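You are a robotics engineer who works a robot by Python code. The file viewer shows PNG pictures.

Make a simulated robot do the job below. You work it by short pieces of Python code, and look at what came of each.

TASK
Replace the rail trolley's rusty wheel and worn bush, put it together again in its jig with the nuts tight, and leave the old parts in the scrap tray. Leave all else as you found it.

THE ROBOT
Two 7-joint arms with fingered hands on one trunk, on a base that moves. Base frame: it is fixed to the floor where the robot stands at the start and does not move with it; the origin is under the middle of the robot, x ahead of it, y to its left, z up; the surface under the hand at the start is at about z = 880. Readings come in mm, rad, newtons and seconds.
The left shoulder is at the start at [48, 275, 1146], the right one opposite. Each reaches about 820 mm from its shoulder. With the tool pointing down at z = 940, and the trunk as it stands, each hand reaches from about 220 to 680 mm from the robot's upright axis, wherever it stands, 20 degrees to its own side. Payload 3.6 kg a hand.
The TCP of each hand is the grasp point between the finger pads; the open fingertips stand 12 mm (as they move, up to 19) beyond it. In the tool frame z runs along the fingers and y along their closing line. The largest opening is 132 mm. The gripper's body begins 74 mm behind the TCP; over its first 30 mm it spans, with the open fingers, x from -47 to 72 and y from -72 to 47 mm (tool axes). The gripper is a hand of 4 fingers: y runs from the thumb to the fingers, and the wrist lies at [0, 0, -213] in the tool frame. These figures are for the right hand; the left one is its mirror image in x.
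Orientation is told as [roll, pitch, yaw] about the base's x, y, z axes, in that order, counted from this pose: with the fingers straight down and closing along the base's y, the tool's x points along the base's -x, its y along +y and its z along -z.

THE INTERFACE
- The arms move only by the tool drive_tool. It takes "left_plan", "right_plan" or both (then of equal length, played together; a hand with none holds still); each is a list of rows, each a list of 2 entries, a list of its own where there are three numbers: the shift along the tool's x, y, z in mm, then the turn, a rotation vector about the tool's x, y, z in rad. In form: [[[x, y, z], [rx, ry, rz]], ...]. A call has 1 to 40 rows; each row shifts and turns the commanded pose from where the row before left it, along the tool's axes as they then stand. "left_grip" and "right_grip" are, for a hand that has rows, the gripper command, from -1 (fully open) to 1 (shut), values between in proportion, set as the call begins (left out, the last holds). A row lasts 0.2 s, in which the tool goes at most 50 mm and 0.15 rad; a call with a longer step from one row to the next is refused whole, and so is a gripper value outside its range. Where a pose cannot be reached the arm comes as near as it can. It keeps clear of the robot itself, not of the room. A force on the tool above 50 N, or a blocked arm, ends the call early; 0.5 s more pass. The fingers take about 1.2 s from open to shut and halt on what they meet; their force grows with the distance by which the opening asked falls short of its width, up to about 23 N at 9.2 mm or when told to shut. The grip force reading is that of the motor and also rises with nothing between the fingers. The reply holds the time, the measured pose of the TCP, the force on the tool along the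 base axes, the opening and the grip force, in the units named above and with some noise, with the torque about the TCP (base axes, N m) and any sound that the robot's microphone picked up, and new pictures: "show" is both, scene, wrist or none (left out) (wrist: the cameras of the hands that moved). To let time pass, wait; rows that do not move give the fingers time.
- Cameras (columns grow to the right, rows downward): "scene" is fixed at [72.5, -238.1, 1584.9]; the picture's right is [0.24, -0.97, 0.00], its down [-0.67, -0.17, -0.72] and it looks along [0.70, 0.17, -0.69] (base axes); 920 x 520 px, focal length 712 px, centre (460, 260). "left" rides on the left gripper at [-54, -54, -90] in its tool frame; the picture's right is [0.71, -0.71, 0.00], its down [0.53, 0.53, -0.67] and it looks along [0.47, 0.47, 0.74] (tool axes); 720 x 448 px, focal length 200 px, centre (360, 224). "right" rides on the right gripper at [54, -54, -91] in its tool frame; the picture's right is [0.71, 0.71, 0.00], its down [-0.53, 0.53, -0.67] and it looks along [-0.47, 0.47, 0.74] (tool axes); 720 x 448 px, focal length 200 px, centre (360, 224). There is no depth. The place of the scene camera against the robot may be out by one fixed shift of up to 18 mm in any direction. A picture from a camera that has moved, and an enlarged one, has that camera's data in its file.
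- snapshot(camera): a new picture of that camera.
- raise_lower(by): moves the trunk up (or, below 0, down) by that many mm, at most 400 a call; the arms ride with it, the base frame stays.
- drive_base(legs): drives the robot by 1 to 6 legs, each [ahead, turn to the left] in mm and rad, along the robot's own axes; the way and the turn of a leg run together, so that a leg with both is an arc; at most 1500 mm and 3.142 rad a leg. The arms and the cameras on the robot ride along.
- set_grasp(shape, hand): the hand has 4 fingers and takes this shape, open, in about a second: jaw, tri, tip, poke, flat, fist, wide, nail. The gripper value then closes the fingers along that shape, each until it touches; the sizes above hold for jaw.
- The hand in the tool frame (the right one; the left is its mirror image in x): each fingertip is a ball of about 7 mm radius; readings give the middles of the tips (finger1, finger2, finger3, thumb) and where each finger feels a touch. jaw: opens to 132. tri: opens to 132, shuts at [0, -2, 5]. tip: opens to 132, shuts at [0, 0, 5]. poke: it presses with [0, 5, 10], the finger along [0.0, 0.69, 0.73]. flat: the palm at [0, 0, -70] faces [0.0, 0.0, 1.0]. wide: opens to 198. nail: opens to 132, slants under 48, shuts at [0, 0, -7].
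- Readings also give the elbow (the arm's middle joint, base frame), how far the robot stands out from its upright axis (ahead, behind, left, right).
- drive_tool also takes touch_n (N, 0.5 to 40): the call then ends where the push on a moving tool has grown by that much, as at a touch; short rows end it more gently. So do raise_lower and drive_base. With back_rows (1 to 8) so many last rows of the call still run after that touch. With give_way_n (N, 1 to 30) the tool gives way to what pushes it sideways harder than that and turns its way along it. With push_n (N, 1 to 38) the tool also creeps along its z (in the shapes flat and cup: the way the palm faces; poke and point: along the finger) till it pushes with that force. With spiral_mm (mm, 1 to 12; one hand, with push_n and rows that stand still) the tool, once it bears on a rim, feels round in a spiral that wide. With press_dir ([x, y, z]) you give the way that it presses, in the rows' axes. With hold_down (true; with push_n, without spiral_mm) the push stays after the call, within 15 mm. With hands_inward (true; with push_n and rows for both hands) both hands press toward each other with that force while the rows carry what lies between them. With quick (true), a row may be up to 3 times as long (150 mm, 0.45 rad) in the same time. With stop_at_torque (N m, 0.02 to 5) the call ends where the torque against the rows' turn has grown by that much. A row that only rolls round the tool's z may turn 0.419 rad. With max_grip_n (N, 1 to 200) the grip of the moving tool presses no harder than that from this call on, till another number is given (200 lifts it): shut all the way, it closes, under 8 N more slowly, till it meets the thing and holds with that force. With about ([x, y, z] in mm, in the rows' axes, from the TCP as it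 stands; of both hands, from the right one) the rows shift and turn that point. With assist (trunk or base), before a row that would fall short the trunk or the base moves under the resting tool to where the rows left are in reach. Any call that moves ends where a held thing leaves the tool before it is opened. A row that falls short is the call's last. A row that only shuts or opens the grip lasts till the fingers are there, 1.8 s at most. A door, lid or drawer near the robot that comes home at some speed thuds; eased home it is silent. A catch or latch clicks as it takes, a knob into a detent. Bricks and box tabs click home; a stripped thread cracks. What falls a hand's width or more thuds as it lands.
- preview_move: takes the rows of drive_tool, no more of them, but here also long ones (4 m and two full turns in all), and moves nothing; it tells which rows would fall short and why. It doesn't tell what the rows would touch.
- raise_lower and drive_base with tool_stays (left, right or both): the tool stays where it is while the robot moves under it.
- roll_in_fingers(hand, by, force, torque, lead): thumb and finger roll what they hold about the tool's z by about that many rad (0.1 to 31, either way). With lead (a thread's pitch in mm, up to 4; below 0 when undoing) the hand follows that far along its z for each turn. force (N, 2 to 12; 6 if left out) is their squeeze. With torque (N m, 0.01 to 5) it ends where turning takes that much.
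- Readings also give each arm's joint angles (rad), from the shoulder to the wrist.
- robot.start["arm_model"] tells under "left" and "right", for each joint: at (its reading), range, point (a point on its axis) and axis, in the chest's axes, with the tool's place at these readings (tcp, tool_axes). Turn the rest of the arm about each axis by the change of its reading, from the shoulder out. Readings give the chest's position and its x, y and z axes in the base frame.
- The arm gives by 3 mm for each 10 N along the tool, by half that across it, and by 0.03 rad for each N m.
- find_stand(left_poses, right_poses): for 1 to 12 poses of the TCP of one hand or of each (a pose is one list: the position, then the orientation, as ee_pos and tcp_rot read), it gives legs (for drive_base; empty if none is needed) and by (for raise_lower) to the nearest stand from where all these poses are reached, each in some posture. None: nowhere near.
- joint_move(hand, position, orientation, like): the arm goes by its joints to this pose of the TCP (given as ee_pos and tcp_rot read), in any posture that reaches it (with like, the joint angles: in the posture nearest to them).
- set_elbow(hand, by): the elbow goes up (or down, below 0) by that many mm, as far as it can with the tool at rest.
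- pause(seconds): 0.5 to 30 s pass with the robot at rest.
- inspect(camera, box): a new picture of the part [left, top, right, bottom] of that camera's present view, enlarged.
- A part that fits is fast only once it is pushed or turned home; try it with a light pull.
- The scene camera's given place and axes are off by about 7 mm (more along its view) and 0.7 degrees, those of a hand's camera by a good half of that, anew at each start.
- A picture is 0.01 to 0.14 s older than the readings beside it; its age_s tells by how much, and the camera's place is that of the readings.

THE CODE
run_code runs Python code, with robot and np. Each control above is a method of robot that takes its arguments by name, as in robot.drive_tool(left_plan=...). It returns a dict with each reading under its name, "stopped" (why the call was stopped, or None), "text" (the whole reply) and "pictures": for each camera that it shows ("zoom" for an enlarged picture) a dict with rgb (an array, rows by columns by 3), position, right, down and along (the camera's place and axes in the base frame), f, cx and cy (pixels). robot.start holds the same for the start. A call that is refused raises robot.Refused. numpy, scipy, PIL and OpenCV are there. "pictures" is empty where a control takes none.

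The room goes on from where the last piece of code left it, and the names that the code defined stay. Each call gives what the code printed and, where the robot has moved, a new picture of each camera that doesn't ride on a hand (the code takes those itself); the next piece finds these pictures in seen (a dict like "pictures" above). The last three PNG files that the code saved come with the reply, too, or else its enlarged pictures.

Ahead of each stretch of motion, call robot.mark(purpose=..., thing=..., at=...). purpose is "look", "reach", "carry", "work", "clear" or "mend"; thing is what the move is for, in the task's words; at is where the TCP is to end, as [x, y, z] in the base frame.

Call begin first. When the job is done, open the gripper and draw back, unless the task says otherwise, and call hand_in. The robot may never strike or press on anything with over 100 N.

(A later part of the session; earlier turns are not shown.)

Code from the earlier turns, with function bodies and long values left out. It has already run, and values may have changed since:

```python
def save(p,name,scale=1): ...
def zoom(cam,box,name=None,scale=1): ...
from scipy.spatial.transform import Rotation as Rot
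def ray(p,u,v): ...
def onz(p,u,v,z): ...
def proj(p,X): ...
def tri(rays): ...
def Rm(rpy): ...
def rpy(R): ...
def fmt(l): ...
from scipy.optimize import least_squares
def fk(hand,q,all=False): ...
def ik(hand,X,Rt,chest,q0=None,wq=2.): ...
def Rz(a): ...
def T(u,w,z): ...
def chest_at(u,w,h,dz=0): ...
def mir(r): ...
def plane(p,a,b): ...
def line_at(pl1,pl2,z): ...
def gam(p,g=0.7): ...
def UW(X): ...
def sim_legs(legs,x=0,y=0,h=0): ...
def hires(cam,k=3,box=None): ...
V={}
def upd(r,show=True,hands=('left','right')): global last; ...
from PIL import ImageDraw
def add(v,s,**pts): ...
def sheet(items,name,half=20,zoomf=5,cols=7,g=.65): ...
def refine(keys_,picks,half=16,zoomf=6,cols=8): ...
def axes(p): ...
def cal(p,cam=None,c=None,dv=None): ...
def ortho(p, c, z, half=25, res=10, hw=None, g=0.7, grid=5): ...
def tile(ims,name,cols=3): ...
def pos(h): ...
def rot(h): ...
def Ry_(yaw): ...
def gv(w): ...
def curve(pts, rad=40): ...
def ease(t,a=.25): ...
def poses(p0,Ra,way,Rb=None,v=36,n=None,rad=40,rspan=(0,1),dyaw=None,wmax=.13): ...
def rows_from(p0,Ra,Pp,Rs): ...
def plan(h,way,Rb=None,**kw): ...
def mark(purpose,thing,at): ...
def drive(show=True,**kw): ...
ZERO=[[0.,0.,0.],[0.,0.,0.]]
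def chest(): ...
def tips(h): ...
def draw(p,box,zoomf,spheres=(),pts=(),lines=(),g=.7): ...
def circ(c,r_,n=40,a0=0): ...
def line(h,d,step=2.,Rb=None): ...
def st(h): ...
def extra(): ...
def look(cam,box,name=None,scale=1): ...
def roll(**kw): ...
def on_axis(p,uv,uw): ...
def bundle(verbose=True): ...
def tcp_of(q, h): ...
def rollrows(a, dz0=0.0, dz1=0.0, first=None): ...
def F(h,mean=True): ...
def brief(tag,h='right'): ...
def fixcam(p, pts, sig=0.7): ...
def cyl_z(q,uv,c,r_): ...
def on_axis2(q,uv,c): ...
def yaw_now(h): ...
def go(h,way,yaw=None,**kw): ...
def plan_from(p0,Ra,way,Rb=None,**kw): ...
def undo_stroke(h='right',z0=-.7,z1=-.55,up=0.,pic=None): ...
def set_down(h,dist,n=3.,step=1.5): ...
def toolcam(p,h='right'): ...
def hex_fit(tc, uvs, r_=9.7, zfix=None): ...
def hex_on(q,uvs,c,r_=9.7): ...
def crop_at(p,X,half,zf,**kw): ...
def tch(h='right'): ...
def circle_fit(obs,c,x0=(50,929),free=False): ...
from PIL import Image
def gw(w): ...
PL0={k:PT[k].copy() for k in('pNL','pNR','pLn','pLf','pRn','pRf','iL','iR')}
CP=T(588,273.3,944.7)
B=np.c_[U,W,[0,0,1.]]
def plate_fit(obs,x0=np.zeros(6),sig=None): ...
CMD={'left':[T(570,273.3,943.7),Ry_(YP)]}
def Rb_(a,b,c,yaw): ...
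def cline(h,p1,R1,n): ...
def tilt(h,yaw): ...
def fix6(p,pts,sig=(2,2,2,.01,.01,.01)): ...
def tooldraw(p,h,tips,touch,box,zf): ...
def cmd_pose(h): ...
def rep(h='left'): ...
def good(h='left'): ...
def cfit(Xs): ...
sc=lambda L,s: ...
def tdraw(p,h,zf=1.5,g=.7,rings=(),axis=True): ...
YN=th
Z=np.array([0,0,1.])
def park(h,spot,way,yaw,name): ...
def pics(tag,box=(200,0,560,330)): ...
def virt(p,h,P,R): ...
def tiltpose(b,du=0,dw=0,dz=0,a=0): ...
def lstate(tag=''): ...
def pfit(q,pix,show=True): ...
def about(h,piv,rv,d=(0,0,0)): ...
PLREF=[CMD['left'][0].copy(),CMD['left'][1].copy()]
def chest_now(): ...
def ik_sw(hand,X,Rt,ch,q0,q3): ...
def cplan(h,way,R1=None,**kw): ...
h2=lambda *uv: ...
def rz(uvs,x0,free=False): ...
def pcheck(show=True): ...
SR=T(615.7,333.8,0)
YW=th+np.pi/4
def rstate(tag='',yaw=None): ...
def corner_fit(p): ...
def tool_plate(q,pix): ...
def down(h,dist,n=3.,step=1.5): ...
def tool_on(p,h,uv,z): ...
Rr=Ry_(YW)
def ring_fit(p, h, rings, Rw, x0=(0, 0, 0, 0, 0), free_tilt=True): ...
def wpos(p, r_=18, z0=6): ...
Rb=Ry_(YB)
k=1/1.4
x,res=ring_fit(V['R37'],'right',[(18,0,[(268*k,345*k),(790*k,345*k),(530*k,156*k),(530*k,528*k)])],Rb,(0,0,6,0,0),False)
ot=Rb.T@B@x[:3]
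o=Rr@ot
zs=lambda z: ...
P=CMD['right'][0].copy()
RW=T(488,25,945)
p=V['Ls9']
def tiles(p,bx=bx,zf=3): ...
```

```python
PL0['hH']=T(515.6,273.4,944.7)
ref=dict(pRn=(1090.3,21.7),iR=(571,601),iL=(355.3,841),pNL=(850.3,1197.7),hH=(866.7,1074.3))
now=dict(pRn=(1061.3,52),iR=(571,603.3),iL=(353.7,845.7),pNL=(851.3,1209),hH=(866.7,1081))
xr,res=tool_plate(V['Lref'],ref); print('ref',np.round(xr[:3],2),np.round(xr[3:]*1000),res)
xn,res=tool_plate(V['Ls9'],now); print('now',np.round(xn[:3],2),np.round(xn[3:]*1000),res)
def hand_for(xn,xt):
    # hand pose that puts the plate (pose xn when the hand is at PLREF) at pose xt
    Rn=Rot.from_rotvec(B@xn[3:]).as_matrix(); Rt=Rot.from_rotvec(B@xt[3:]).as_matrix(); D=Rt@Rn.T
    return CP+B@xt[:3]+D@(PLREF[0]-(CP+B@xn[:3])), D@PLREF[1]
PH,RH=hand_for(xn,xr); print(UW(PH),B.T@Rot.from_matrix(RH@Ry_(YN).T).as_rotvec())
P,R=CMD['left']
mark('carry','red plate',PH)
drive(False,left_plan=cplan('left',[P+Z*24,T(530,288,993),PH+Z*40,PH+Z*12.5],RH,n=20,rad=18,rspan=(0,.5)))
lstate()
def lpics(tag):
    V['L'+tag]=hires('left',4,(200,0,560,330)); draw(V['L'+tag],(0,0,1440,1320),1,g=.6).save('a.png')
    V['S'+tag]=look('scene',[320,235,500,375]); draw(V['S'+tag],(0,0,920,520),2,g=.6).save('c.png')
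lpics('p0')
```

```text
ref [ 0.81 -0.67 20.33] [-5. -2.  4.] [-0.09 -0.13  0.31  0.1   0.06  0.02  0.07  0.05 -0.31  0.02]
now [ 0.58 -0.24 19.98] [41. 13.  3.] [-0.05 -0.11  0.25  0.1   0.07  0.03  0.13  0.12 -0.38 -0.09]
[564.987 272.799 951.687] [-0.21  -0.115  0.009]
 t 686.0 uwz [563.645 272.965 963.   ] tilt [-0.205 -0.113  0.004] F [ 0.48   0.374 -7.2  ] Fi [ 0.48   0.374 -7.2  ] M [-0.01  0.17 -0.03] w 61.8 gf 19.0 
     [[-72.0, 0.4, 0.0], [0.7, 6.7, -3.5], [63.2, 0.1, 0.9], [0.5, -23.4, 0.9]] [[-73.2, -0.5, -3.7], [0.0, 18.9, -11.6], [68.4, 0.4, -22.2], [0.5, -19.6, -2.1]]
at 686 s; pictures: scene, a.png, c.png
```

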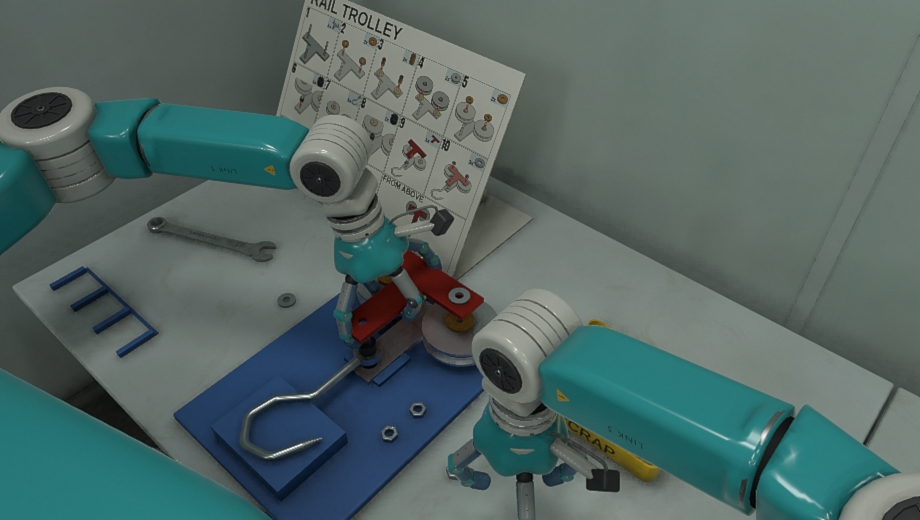

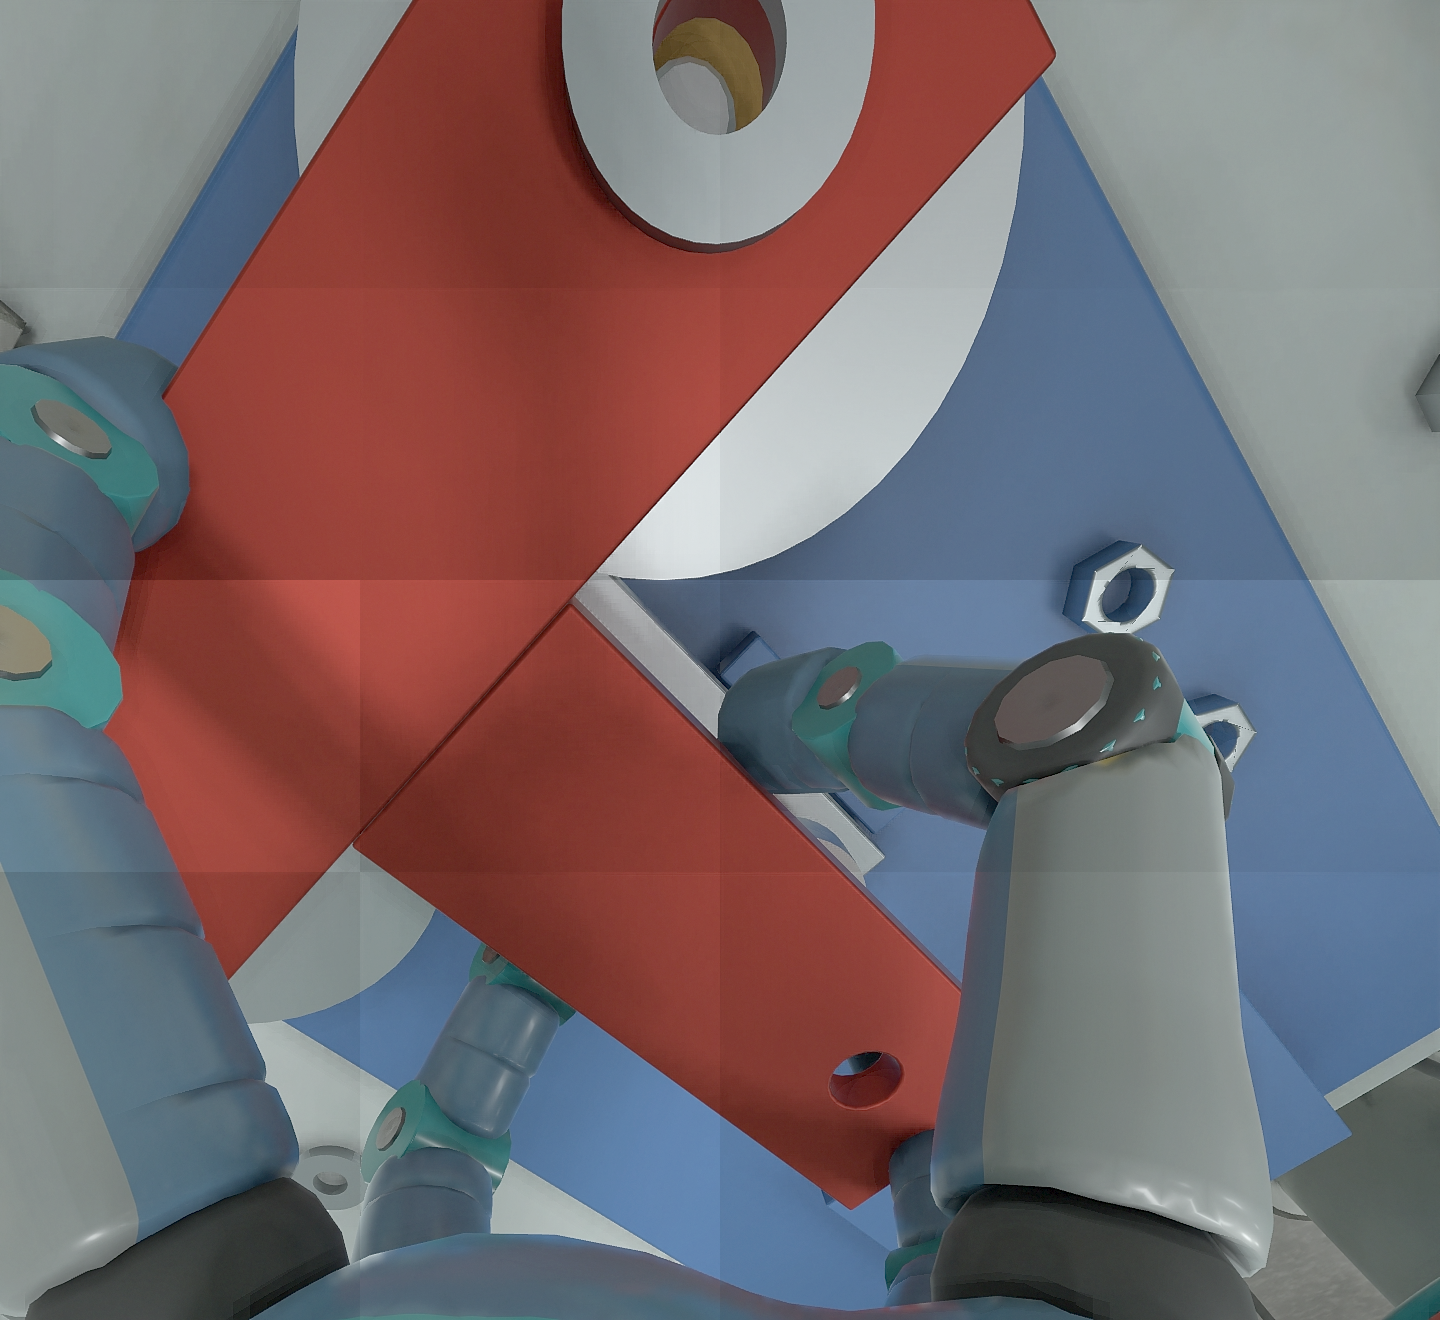

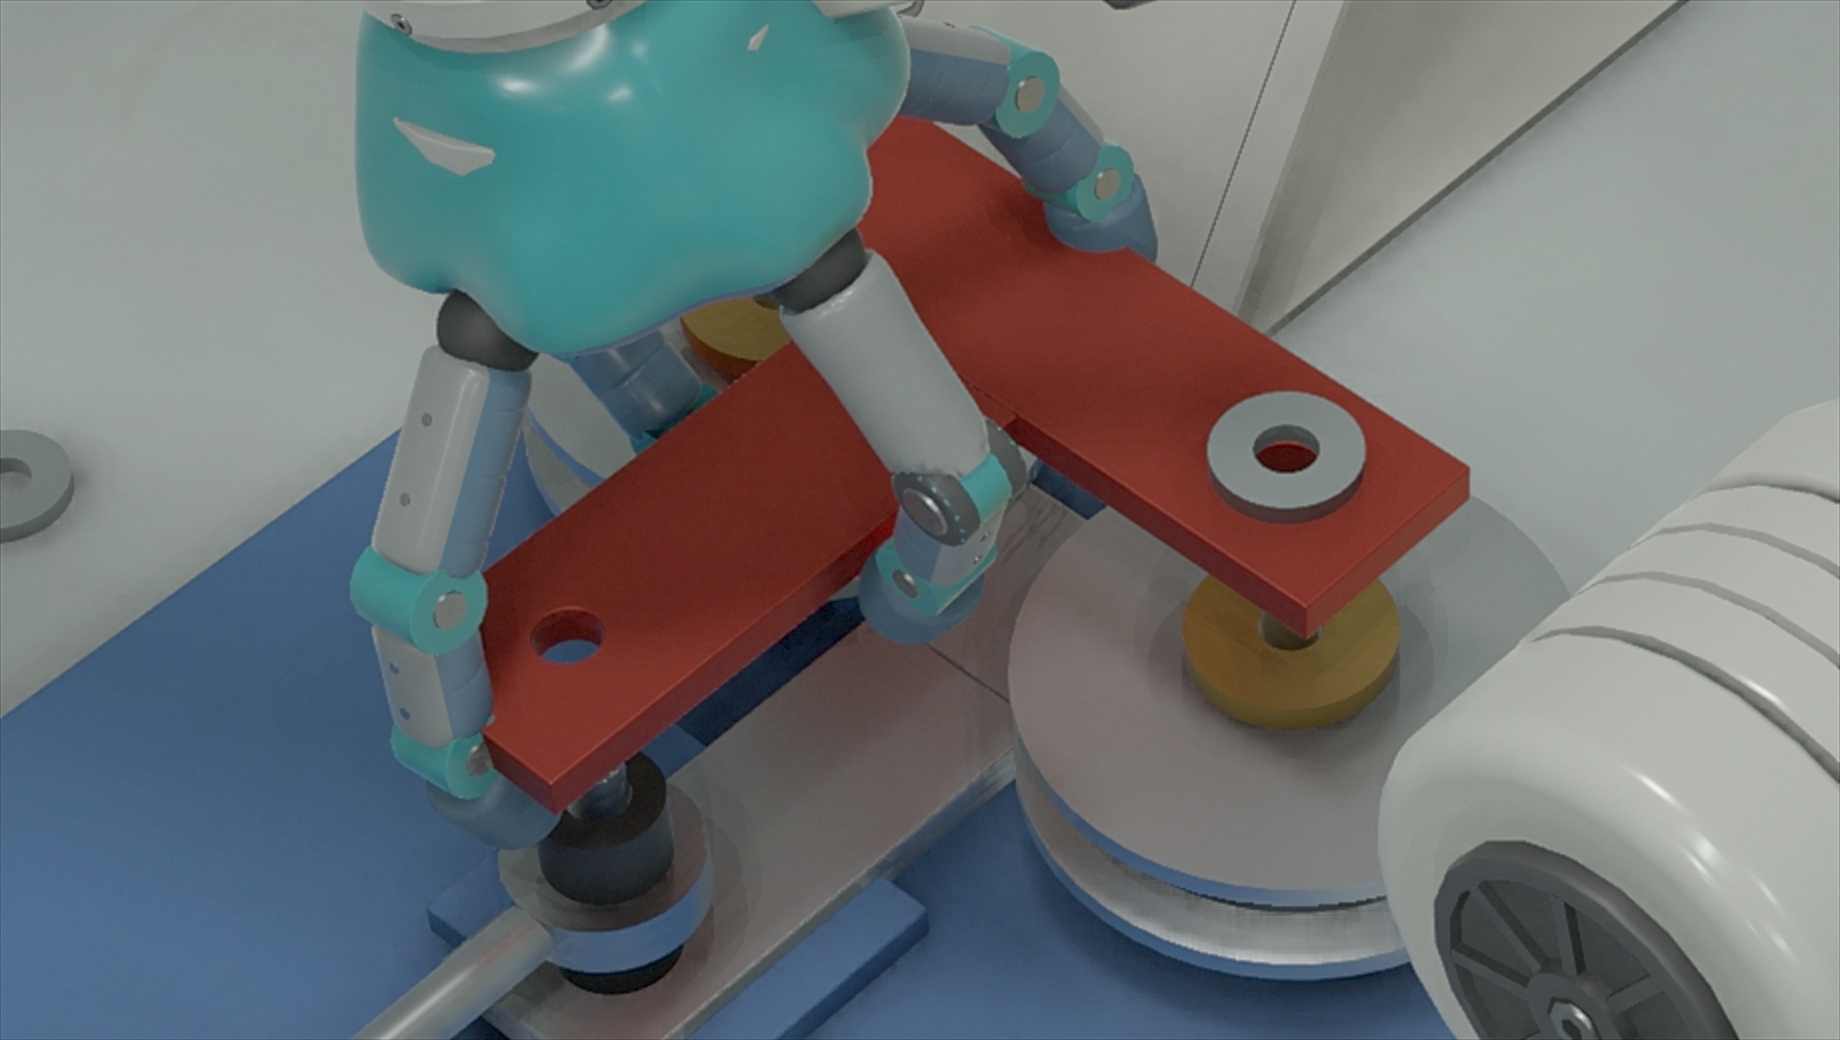

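```python
qS=cal(V['Sp0'])
sH=onz(cal(V['S7']),586/2,884/2,961.35); sR=onz(cal(V['S7']),825/2,241/2,961.35); sG=onz(cal(V['S30']),1114/1.5,506/1.5,961.35)
print('studs',UW(sH),UW(sR),UW(sG), 'S40:',[UW(onz(cal(V['S40']),u_/2,v_/2,961.35)) for u_,v_ in [(1098,578),(1227,232),(1582,464)]])
PL0['wG']=T(615.4,213.6,948.7); PL0['hG']=T(615.4,213.6,944.7); PL0['hR']=T(615.3,333.3,944.7)
obsS=[(qS,k_,(u_/2,v_/2)) for k_,(u_,v_) in dict(hH=(568,635),pNR=(553,784),pRn=(1309,608),pRf=(1469,467),iR=(1016,416)).items()]
Image.fromarray(np.vstack([tiles(V['Ls9']),tiles(V['Lp0'])])).save('a.png')
x,res,X=plate_fit(obsS); print('scene only',np.round(x[:3],2),np.round(x[3:]*1000),np.abs(res).max())
for k_,s_ in(('hH',sH),('hR',sR),('hG',sG)): print(k_,np.round(UW(X(k_)-s_),2))
print('washer G top',UW(onz(qS,1286/2,448/2,X('wG')[2])-X('wG')))
draw(V['Lp0'],(620,0,820,160),5,g=.6).save('b.png')
```

```text
studs [516.208 273.732 961.35 ] [615.647 333.988 961.35 ] [615.098 213.699 961.35 ] S40: [array([515.98 , 273.219, 961.35 ]), array([614.906, 333.013, 961.35 ]), array([614.678, 213.76 , 961.35 ])]
scene only [-1.13  0.16 32.86] [27.  2.  9.] 0.13
hH [-1.73 -0.84 16.32]
hR [-2.03 -0.29 17.81]
hG [-0.27  0.34 14.54]
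washer G top [0.458 0.485 0.   ]
at 686 s; pictures: a.png, b.png
```

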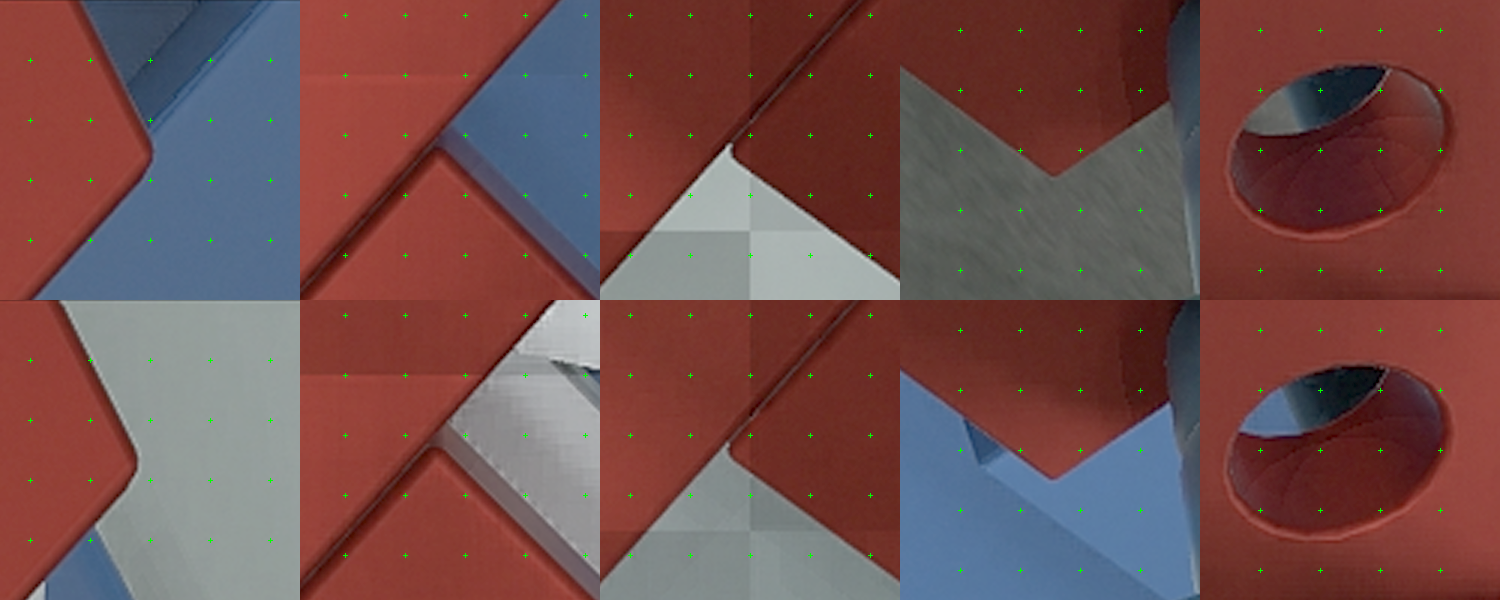

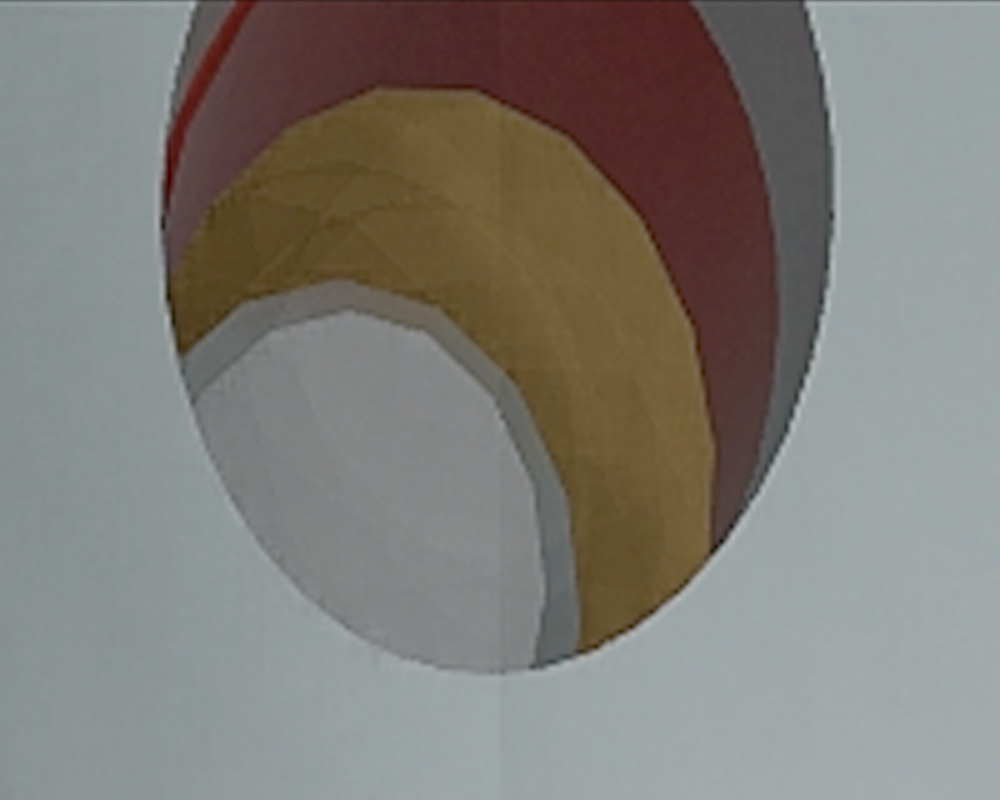

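```python
bx2=[(1080,530,1250,700),(270,1110,440,1280),(1240,1080,1410,1250)]
Image.fromarray(np.vstack([tiles(V['Lref'],bx2),tiles(V['Lp0'],bx2)])).save('a.png')
draw(V['Lref'],(620,0,820,160),5,g=.6).save('b.png')
```

```text
at 686 s; pictures: a.png, b.png
```

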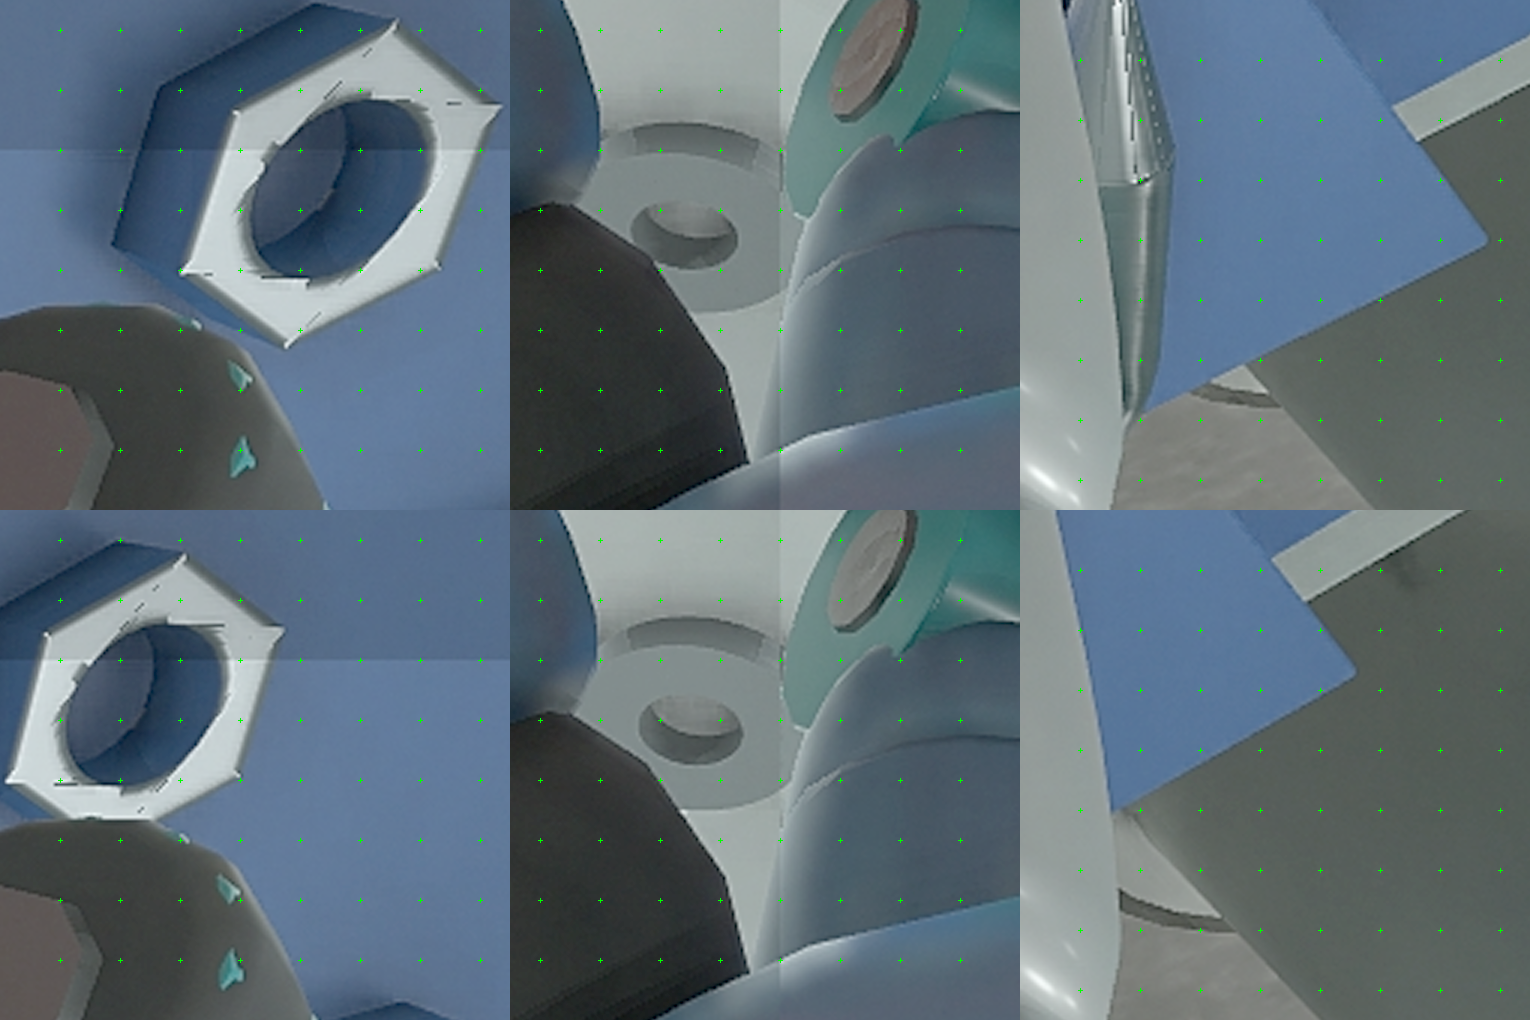

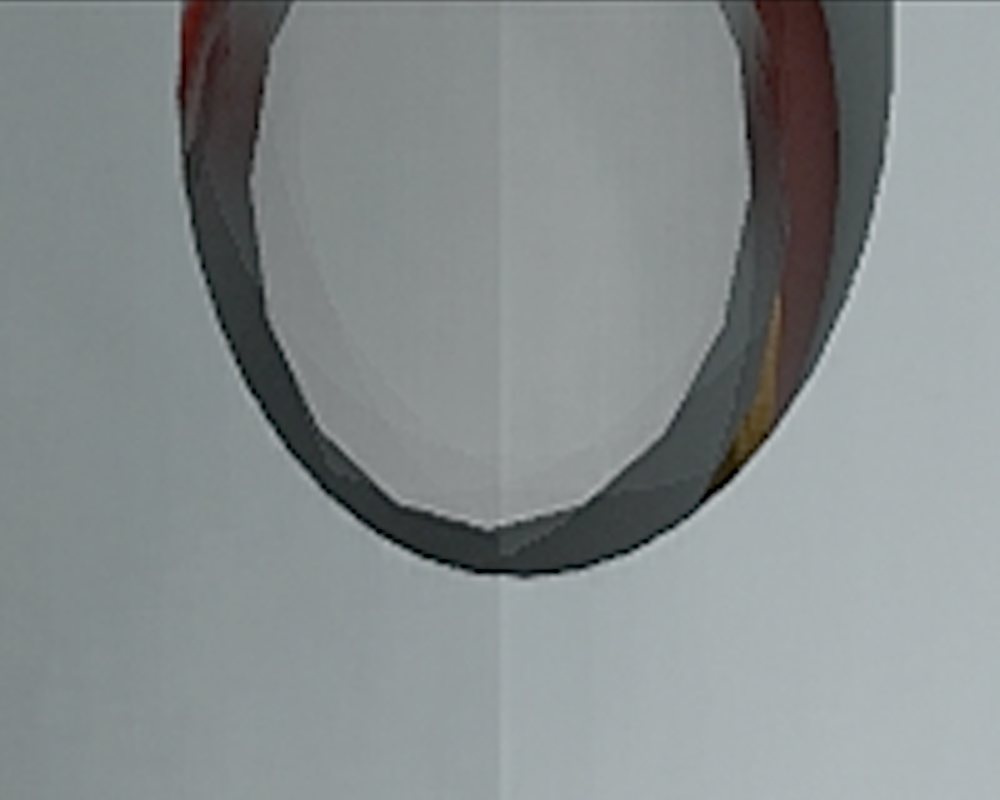

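```python
t3=lambda o,x_,y_:(o[0]+x_/3,o[1]+y_/3)
fr=[(t3((1080,530),*p_),899.3) for p_ in [(395,22),(502,106),(440,267),(183,273),(236,111)]]+[(t3((270,1110),174,234),884.7),(t3((1240,1080),469,241),913.)]
fn=[t3((1080,530),*p_) for p_ in [(185,46),(284,119),(240,266),(8,272),(48,124)]]+[t3((270,1110),181,219),t3((1240,1080),337,163)]
qr=cal(V['Lref']); qr['raw']=1
WF=[onz(qr,*uv,z) for uv,z in fr]; print([np.round(UW(X_),1).tolist() for X_ in WF])
cg,r_,res=cfit(np.array([onz(qr,620+u_/5,v_/5,961.35) for u_,v_ in [(250,180),(265,320),(320,435),(400,503),(492,528),(585,503),(665,435),(725,322),(750,180),(740,45),(272,45)]])); print('stud G by ref',UW(cg),r_)
def cam_fit(p,feat,studpx,rs):
    q=cal(p); p0=q['position'].copy(); A0=axes(q).copy()
    def f(x):
        q['position']=p0+x[:3]; q['right'],q['down'],q['along']=(Rot.from_rotvec(x[3:]).as_matrix()@A0).T
        o=[(proj(q,X_)-np.array(uv))*np.linalg.norm(X_-p0)/q['f']/.15 for X_,uv in feat]
        o.append(np.array([np.linalg.norm(onz(q,*uv,961.35)[:2]-cg[:2])-rs for uv in studpx])/.1)
        return np.r_[np.concatenate(o),x/np.array([1.5,1.5,1.5,.005,.005,.005])]
    s=least_squares(f,np.zeros(6),x_scale=[1,1,1,.01,.01,.01]); r=f(s.x); q['raw']=1; print('cam corr',np.round(B.T@s.x[:3],2),np.round(B.T@s.x[3:]*1000,1),'res',np.round(np.abs(r[:-6]).max(),2)); return q
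qn=cam_fit(V['Lp0'],list(zip(WF,fn)),[(620+u_/5,v_/5) for u_,v_ in [(200,395),(270,332),(350,310),(430,332),(500,410),(538,490),(543,600)]],r_)
now2=dict(pRn=(1010+139/3,(464-300)/3),iR=(525+(434-300)/3,555+(445-300)/3),iL=(310+(729-600)/3,795+(452-300)/3),pNL=(800+(1053-900)/3,1150+(480-300)/3),hH=(820+(1338-1200)/3,1030+(453-300)/3))
xa,_,Xa=plate_fit([(qr,k_,uv) for k_,uv in ref.items()]); xb,_,Xb_=plate_fit([(qn,k_,uv) for k_,uv in now2.items()])
print('ref',np.round(xa[:3],2),np.round(xa[3:]*1000)); print('now',np.round(xb[:3],2),np.round(xb[3:]*1000))
for k_ in('hH','hR','hG'): print(k_,'ref',np.round(UW(Xa(k_)),2),'now-ref',np.round(UW(Xb_(k_)-Xa(k_)),2))
```

```text
[[514.4, 175.1, 899.3], [504.9, 172.4, 899.3], [498.3, 179.3, 899.3], [509.9, 191.1, 899.3], [516.6, 184.3, 899.3], [523.4, 445.7, 884.7], [332.8, 212.0, 913.0]]
stud G by ref [616.716 213.327 961.35 ] 4.000915461337267
cam corr [0.18 0.26 0.73] [ 0.1 -0.9 -0.1] res 0.97
ref [ 0.93 -0.23 16.68] [-1.  5.  1.]
now [ 0.64 -0.2  30.37] [ 5.  3. -1.]
hH ref [516.53 273.11 961.75] now-ref [-0.28  0.18 13.55]
hR ref [616.18 333.09 961.18] now-ref [-0.16 -0.02 14.1 ]
hG ref [616.37 213.39 961.31] now-ref [-0.41 -0.02 13.39]
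at 686 s; pictures: none, as the robot has not moved
```

```python
p1,R1=about('left',T(588,273,971),(-0.006,0,0),(0.3,0,-3))
rows=cline('left',p1,R1,2)+cline('left',p1-Z*9,R1,5)+cline('left',p1-Z*16,R1,4)
mark('work','red plate',p1-Z*26)
drive(False,left_plan=rows,touch_n=6)
if last['stopped']: CMD['left'][0]=cmd_pose('left')[0]
lstate(); print(UW(CMD['left'][0])); lpics('p1')
```

```text
t 688.7 uwz [564.252 273.522 944.5  ] tilt [-0.215 -0.111  0.004] F [ 1.62  -0.259 -4.9  ] Fi [ 1.62  -0.259 -4.9  ] M [-0.02  0.25  0.04] w 62.4 gf 19.2 
     [[-72.0, 0.4, 0.0], [-0.5, 5.4, -2.5], [63.2, 0.1, 0.9], [0.5, -23.4, 0.9]] [[-72.5, -0.3, -4.1], [0.1, 18.8, -9.8], [68.1, -0.1, -22.3], [0.5, -19.7, -1.7]]
[565.287 272.759 945.188]
at 689 s; pictures: scene, a.png, c.png
```

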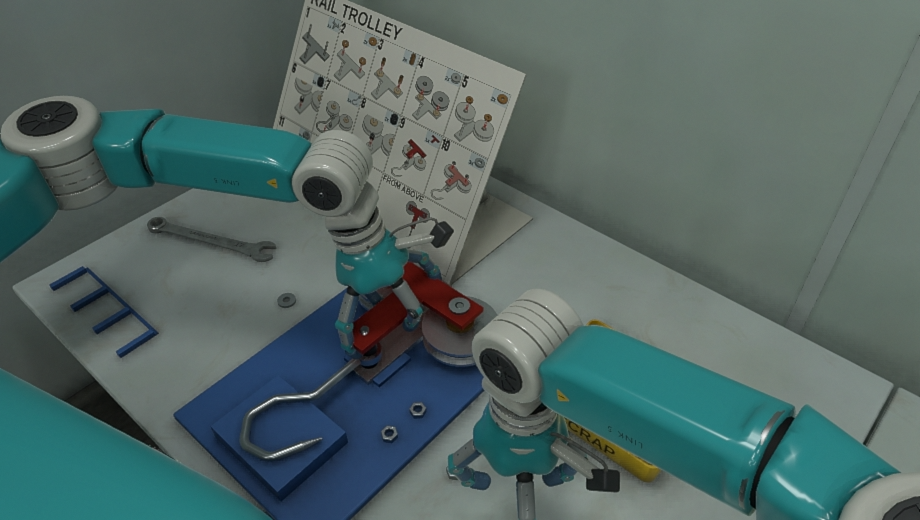

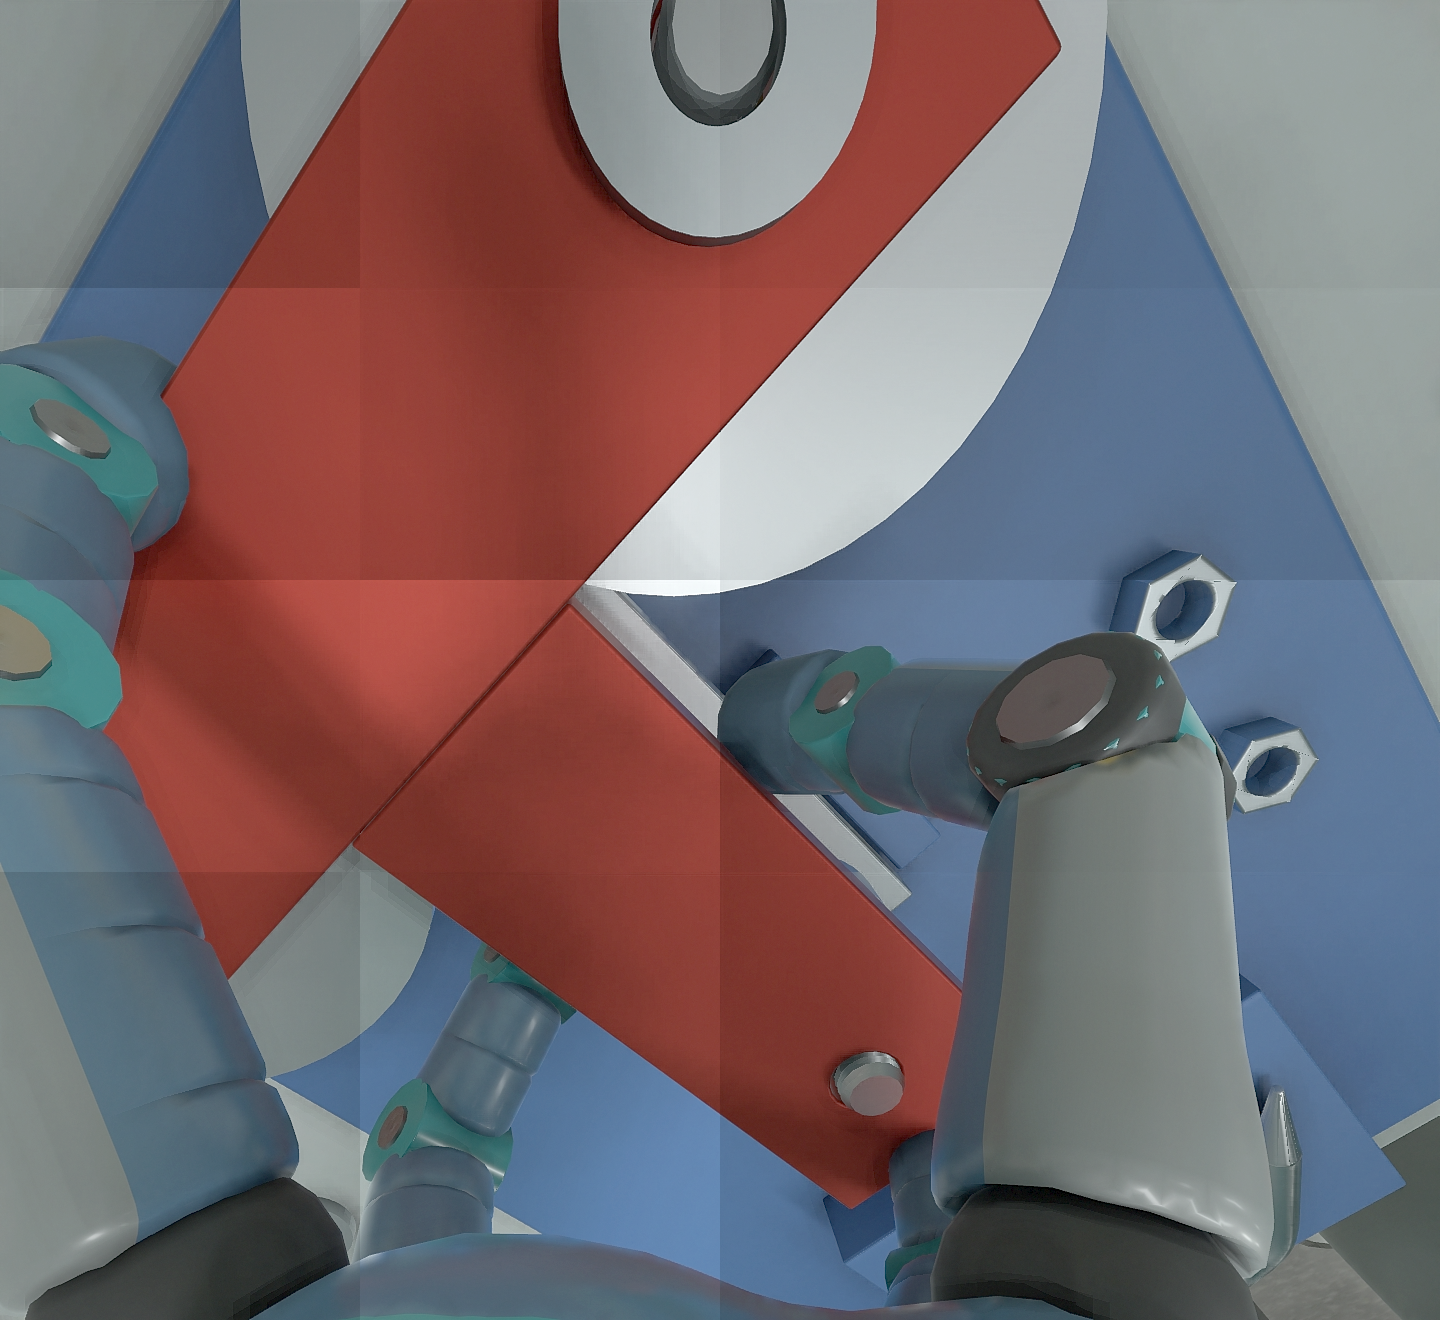

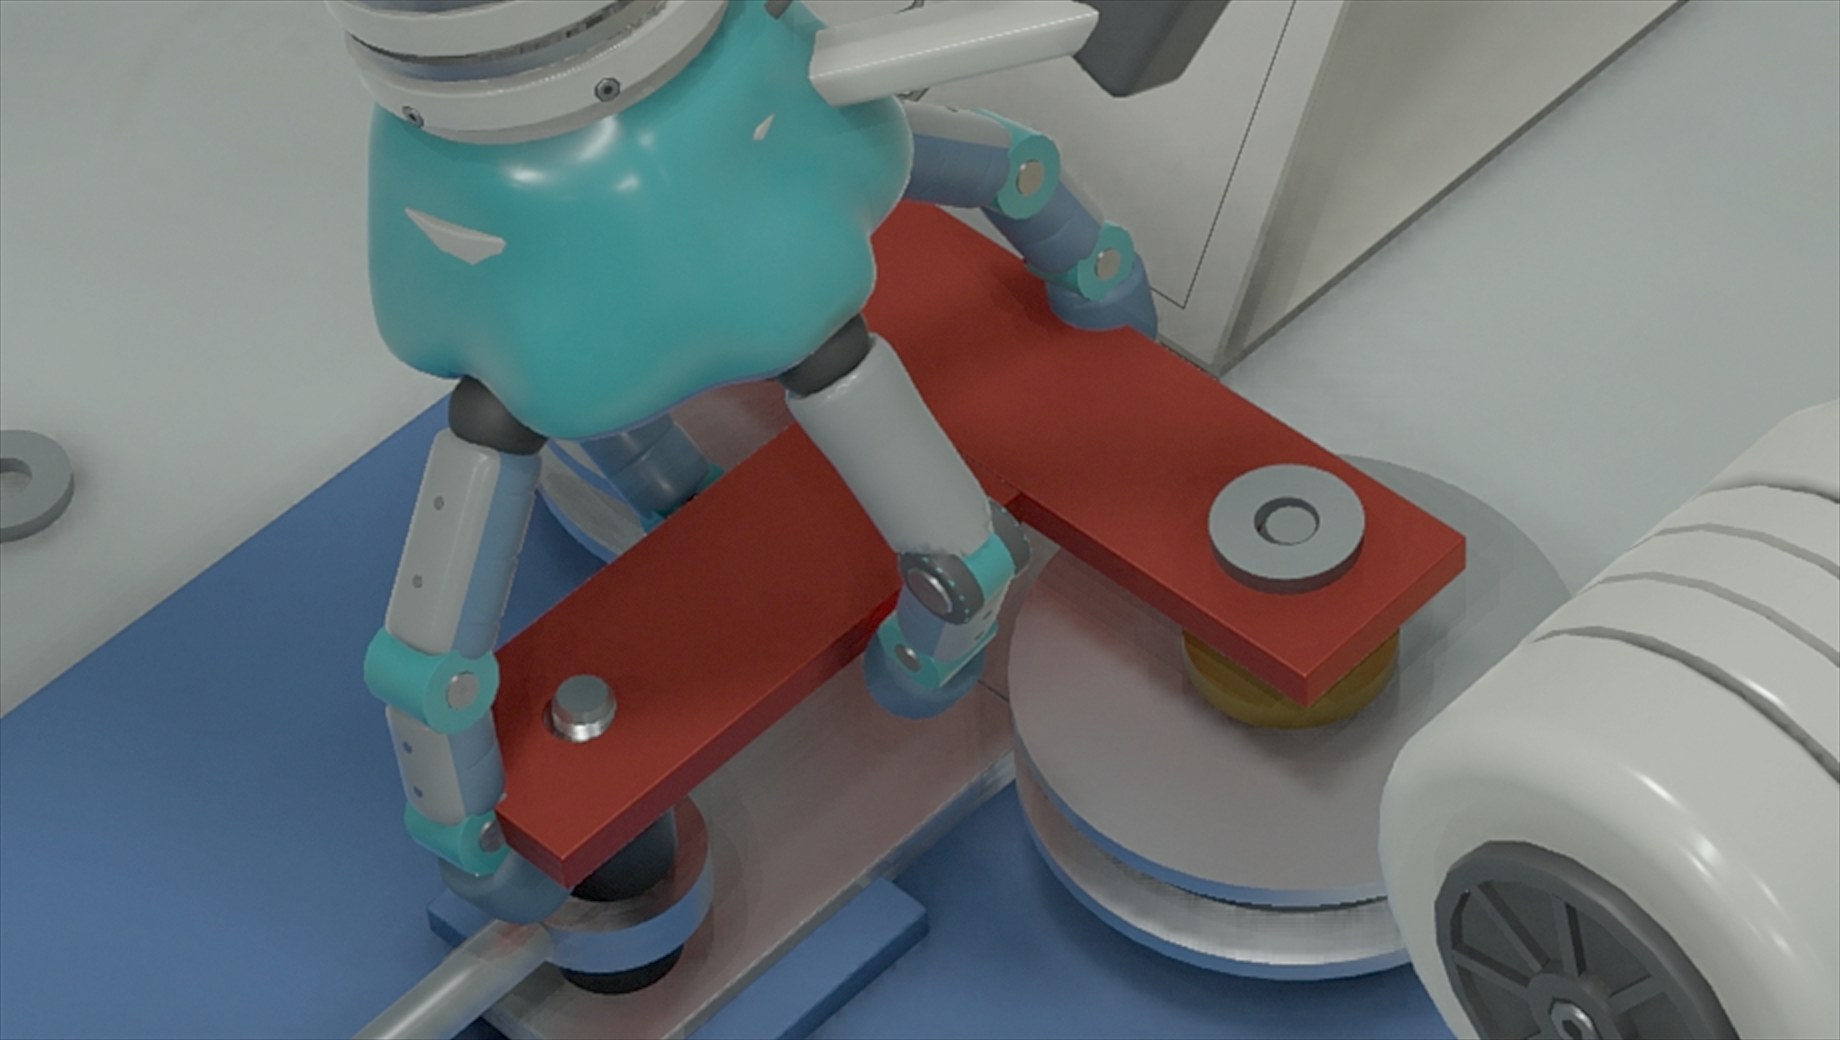

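```python
V['Rp1']=hires('right',6,(230,235,350,310)); draw(V['Rp1'],(0,0,720,450),2,g=.6,pts=[sR,sG,sH]).save('b.png')
p1,R1=about('left',T(497,273,950),(0,0.055,0),(0.3,0,-5))
mark('work','red plate',p1)
drive(False,left_plan=cline('left',p1,R1,7),touch_n=8)
if last['stopped']: CMD['left']=list(cmd_pose('left'))
lstate(); lpics('p2')
V['Rp2']=hires('right',6,(230,235,350,310)); Image.fromarray(np.vstack([np.asarray(draw(V[k_],(0,0,720,450),1.5,g=.6,pts=[sR,sG,sH])) for k_ in('Rp1','Rp2')])).save('b.png')
```

```text
t 690.6 uwz [563.472 274.122 936.7  ] tilt [-0.214 -0.057  0.014] F [ 1.484 -0.219 -3.4  ] Fi [ 1.484 -0.219 -3.4  ] M [ 0.04  0.29 -0.01] w 61.6 gf 18.9 
     [[-72.0, 0.4, 0.0], [-0.5, 5.4, -2.5], [63.2, 0.1, 0.9], [0.5, -23.4, 0.9]] [[-73.2, 0.7, -4.8], [0.1, 19.8, -10.5], [68.1, -0.7, -21.7], [-0.6, -20.4, -2.7]]
at 691 s; pictures: scene, a.png, c.png, b.png
```

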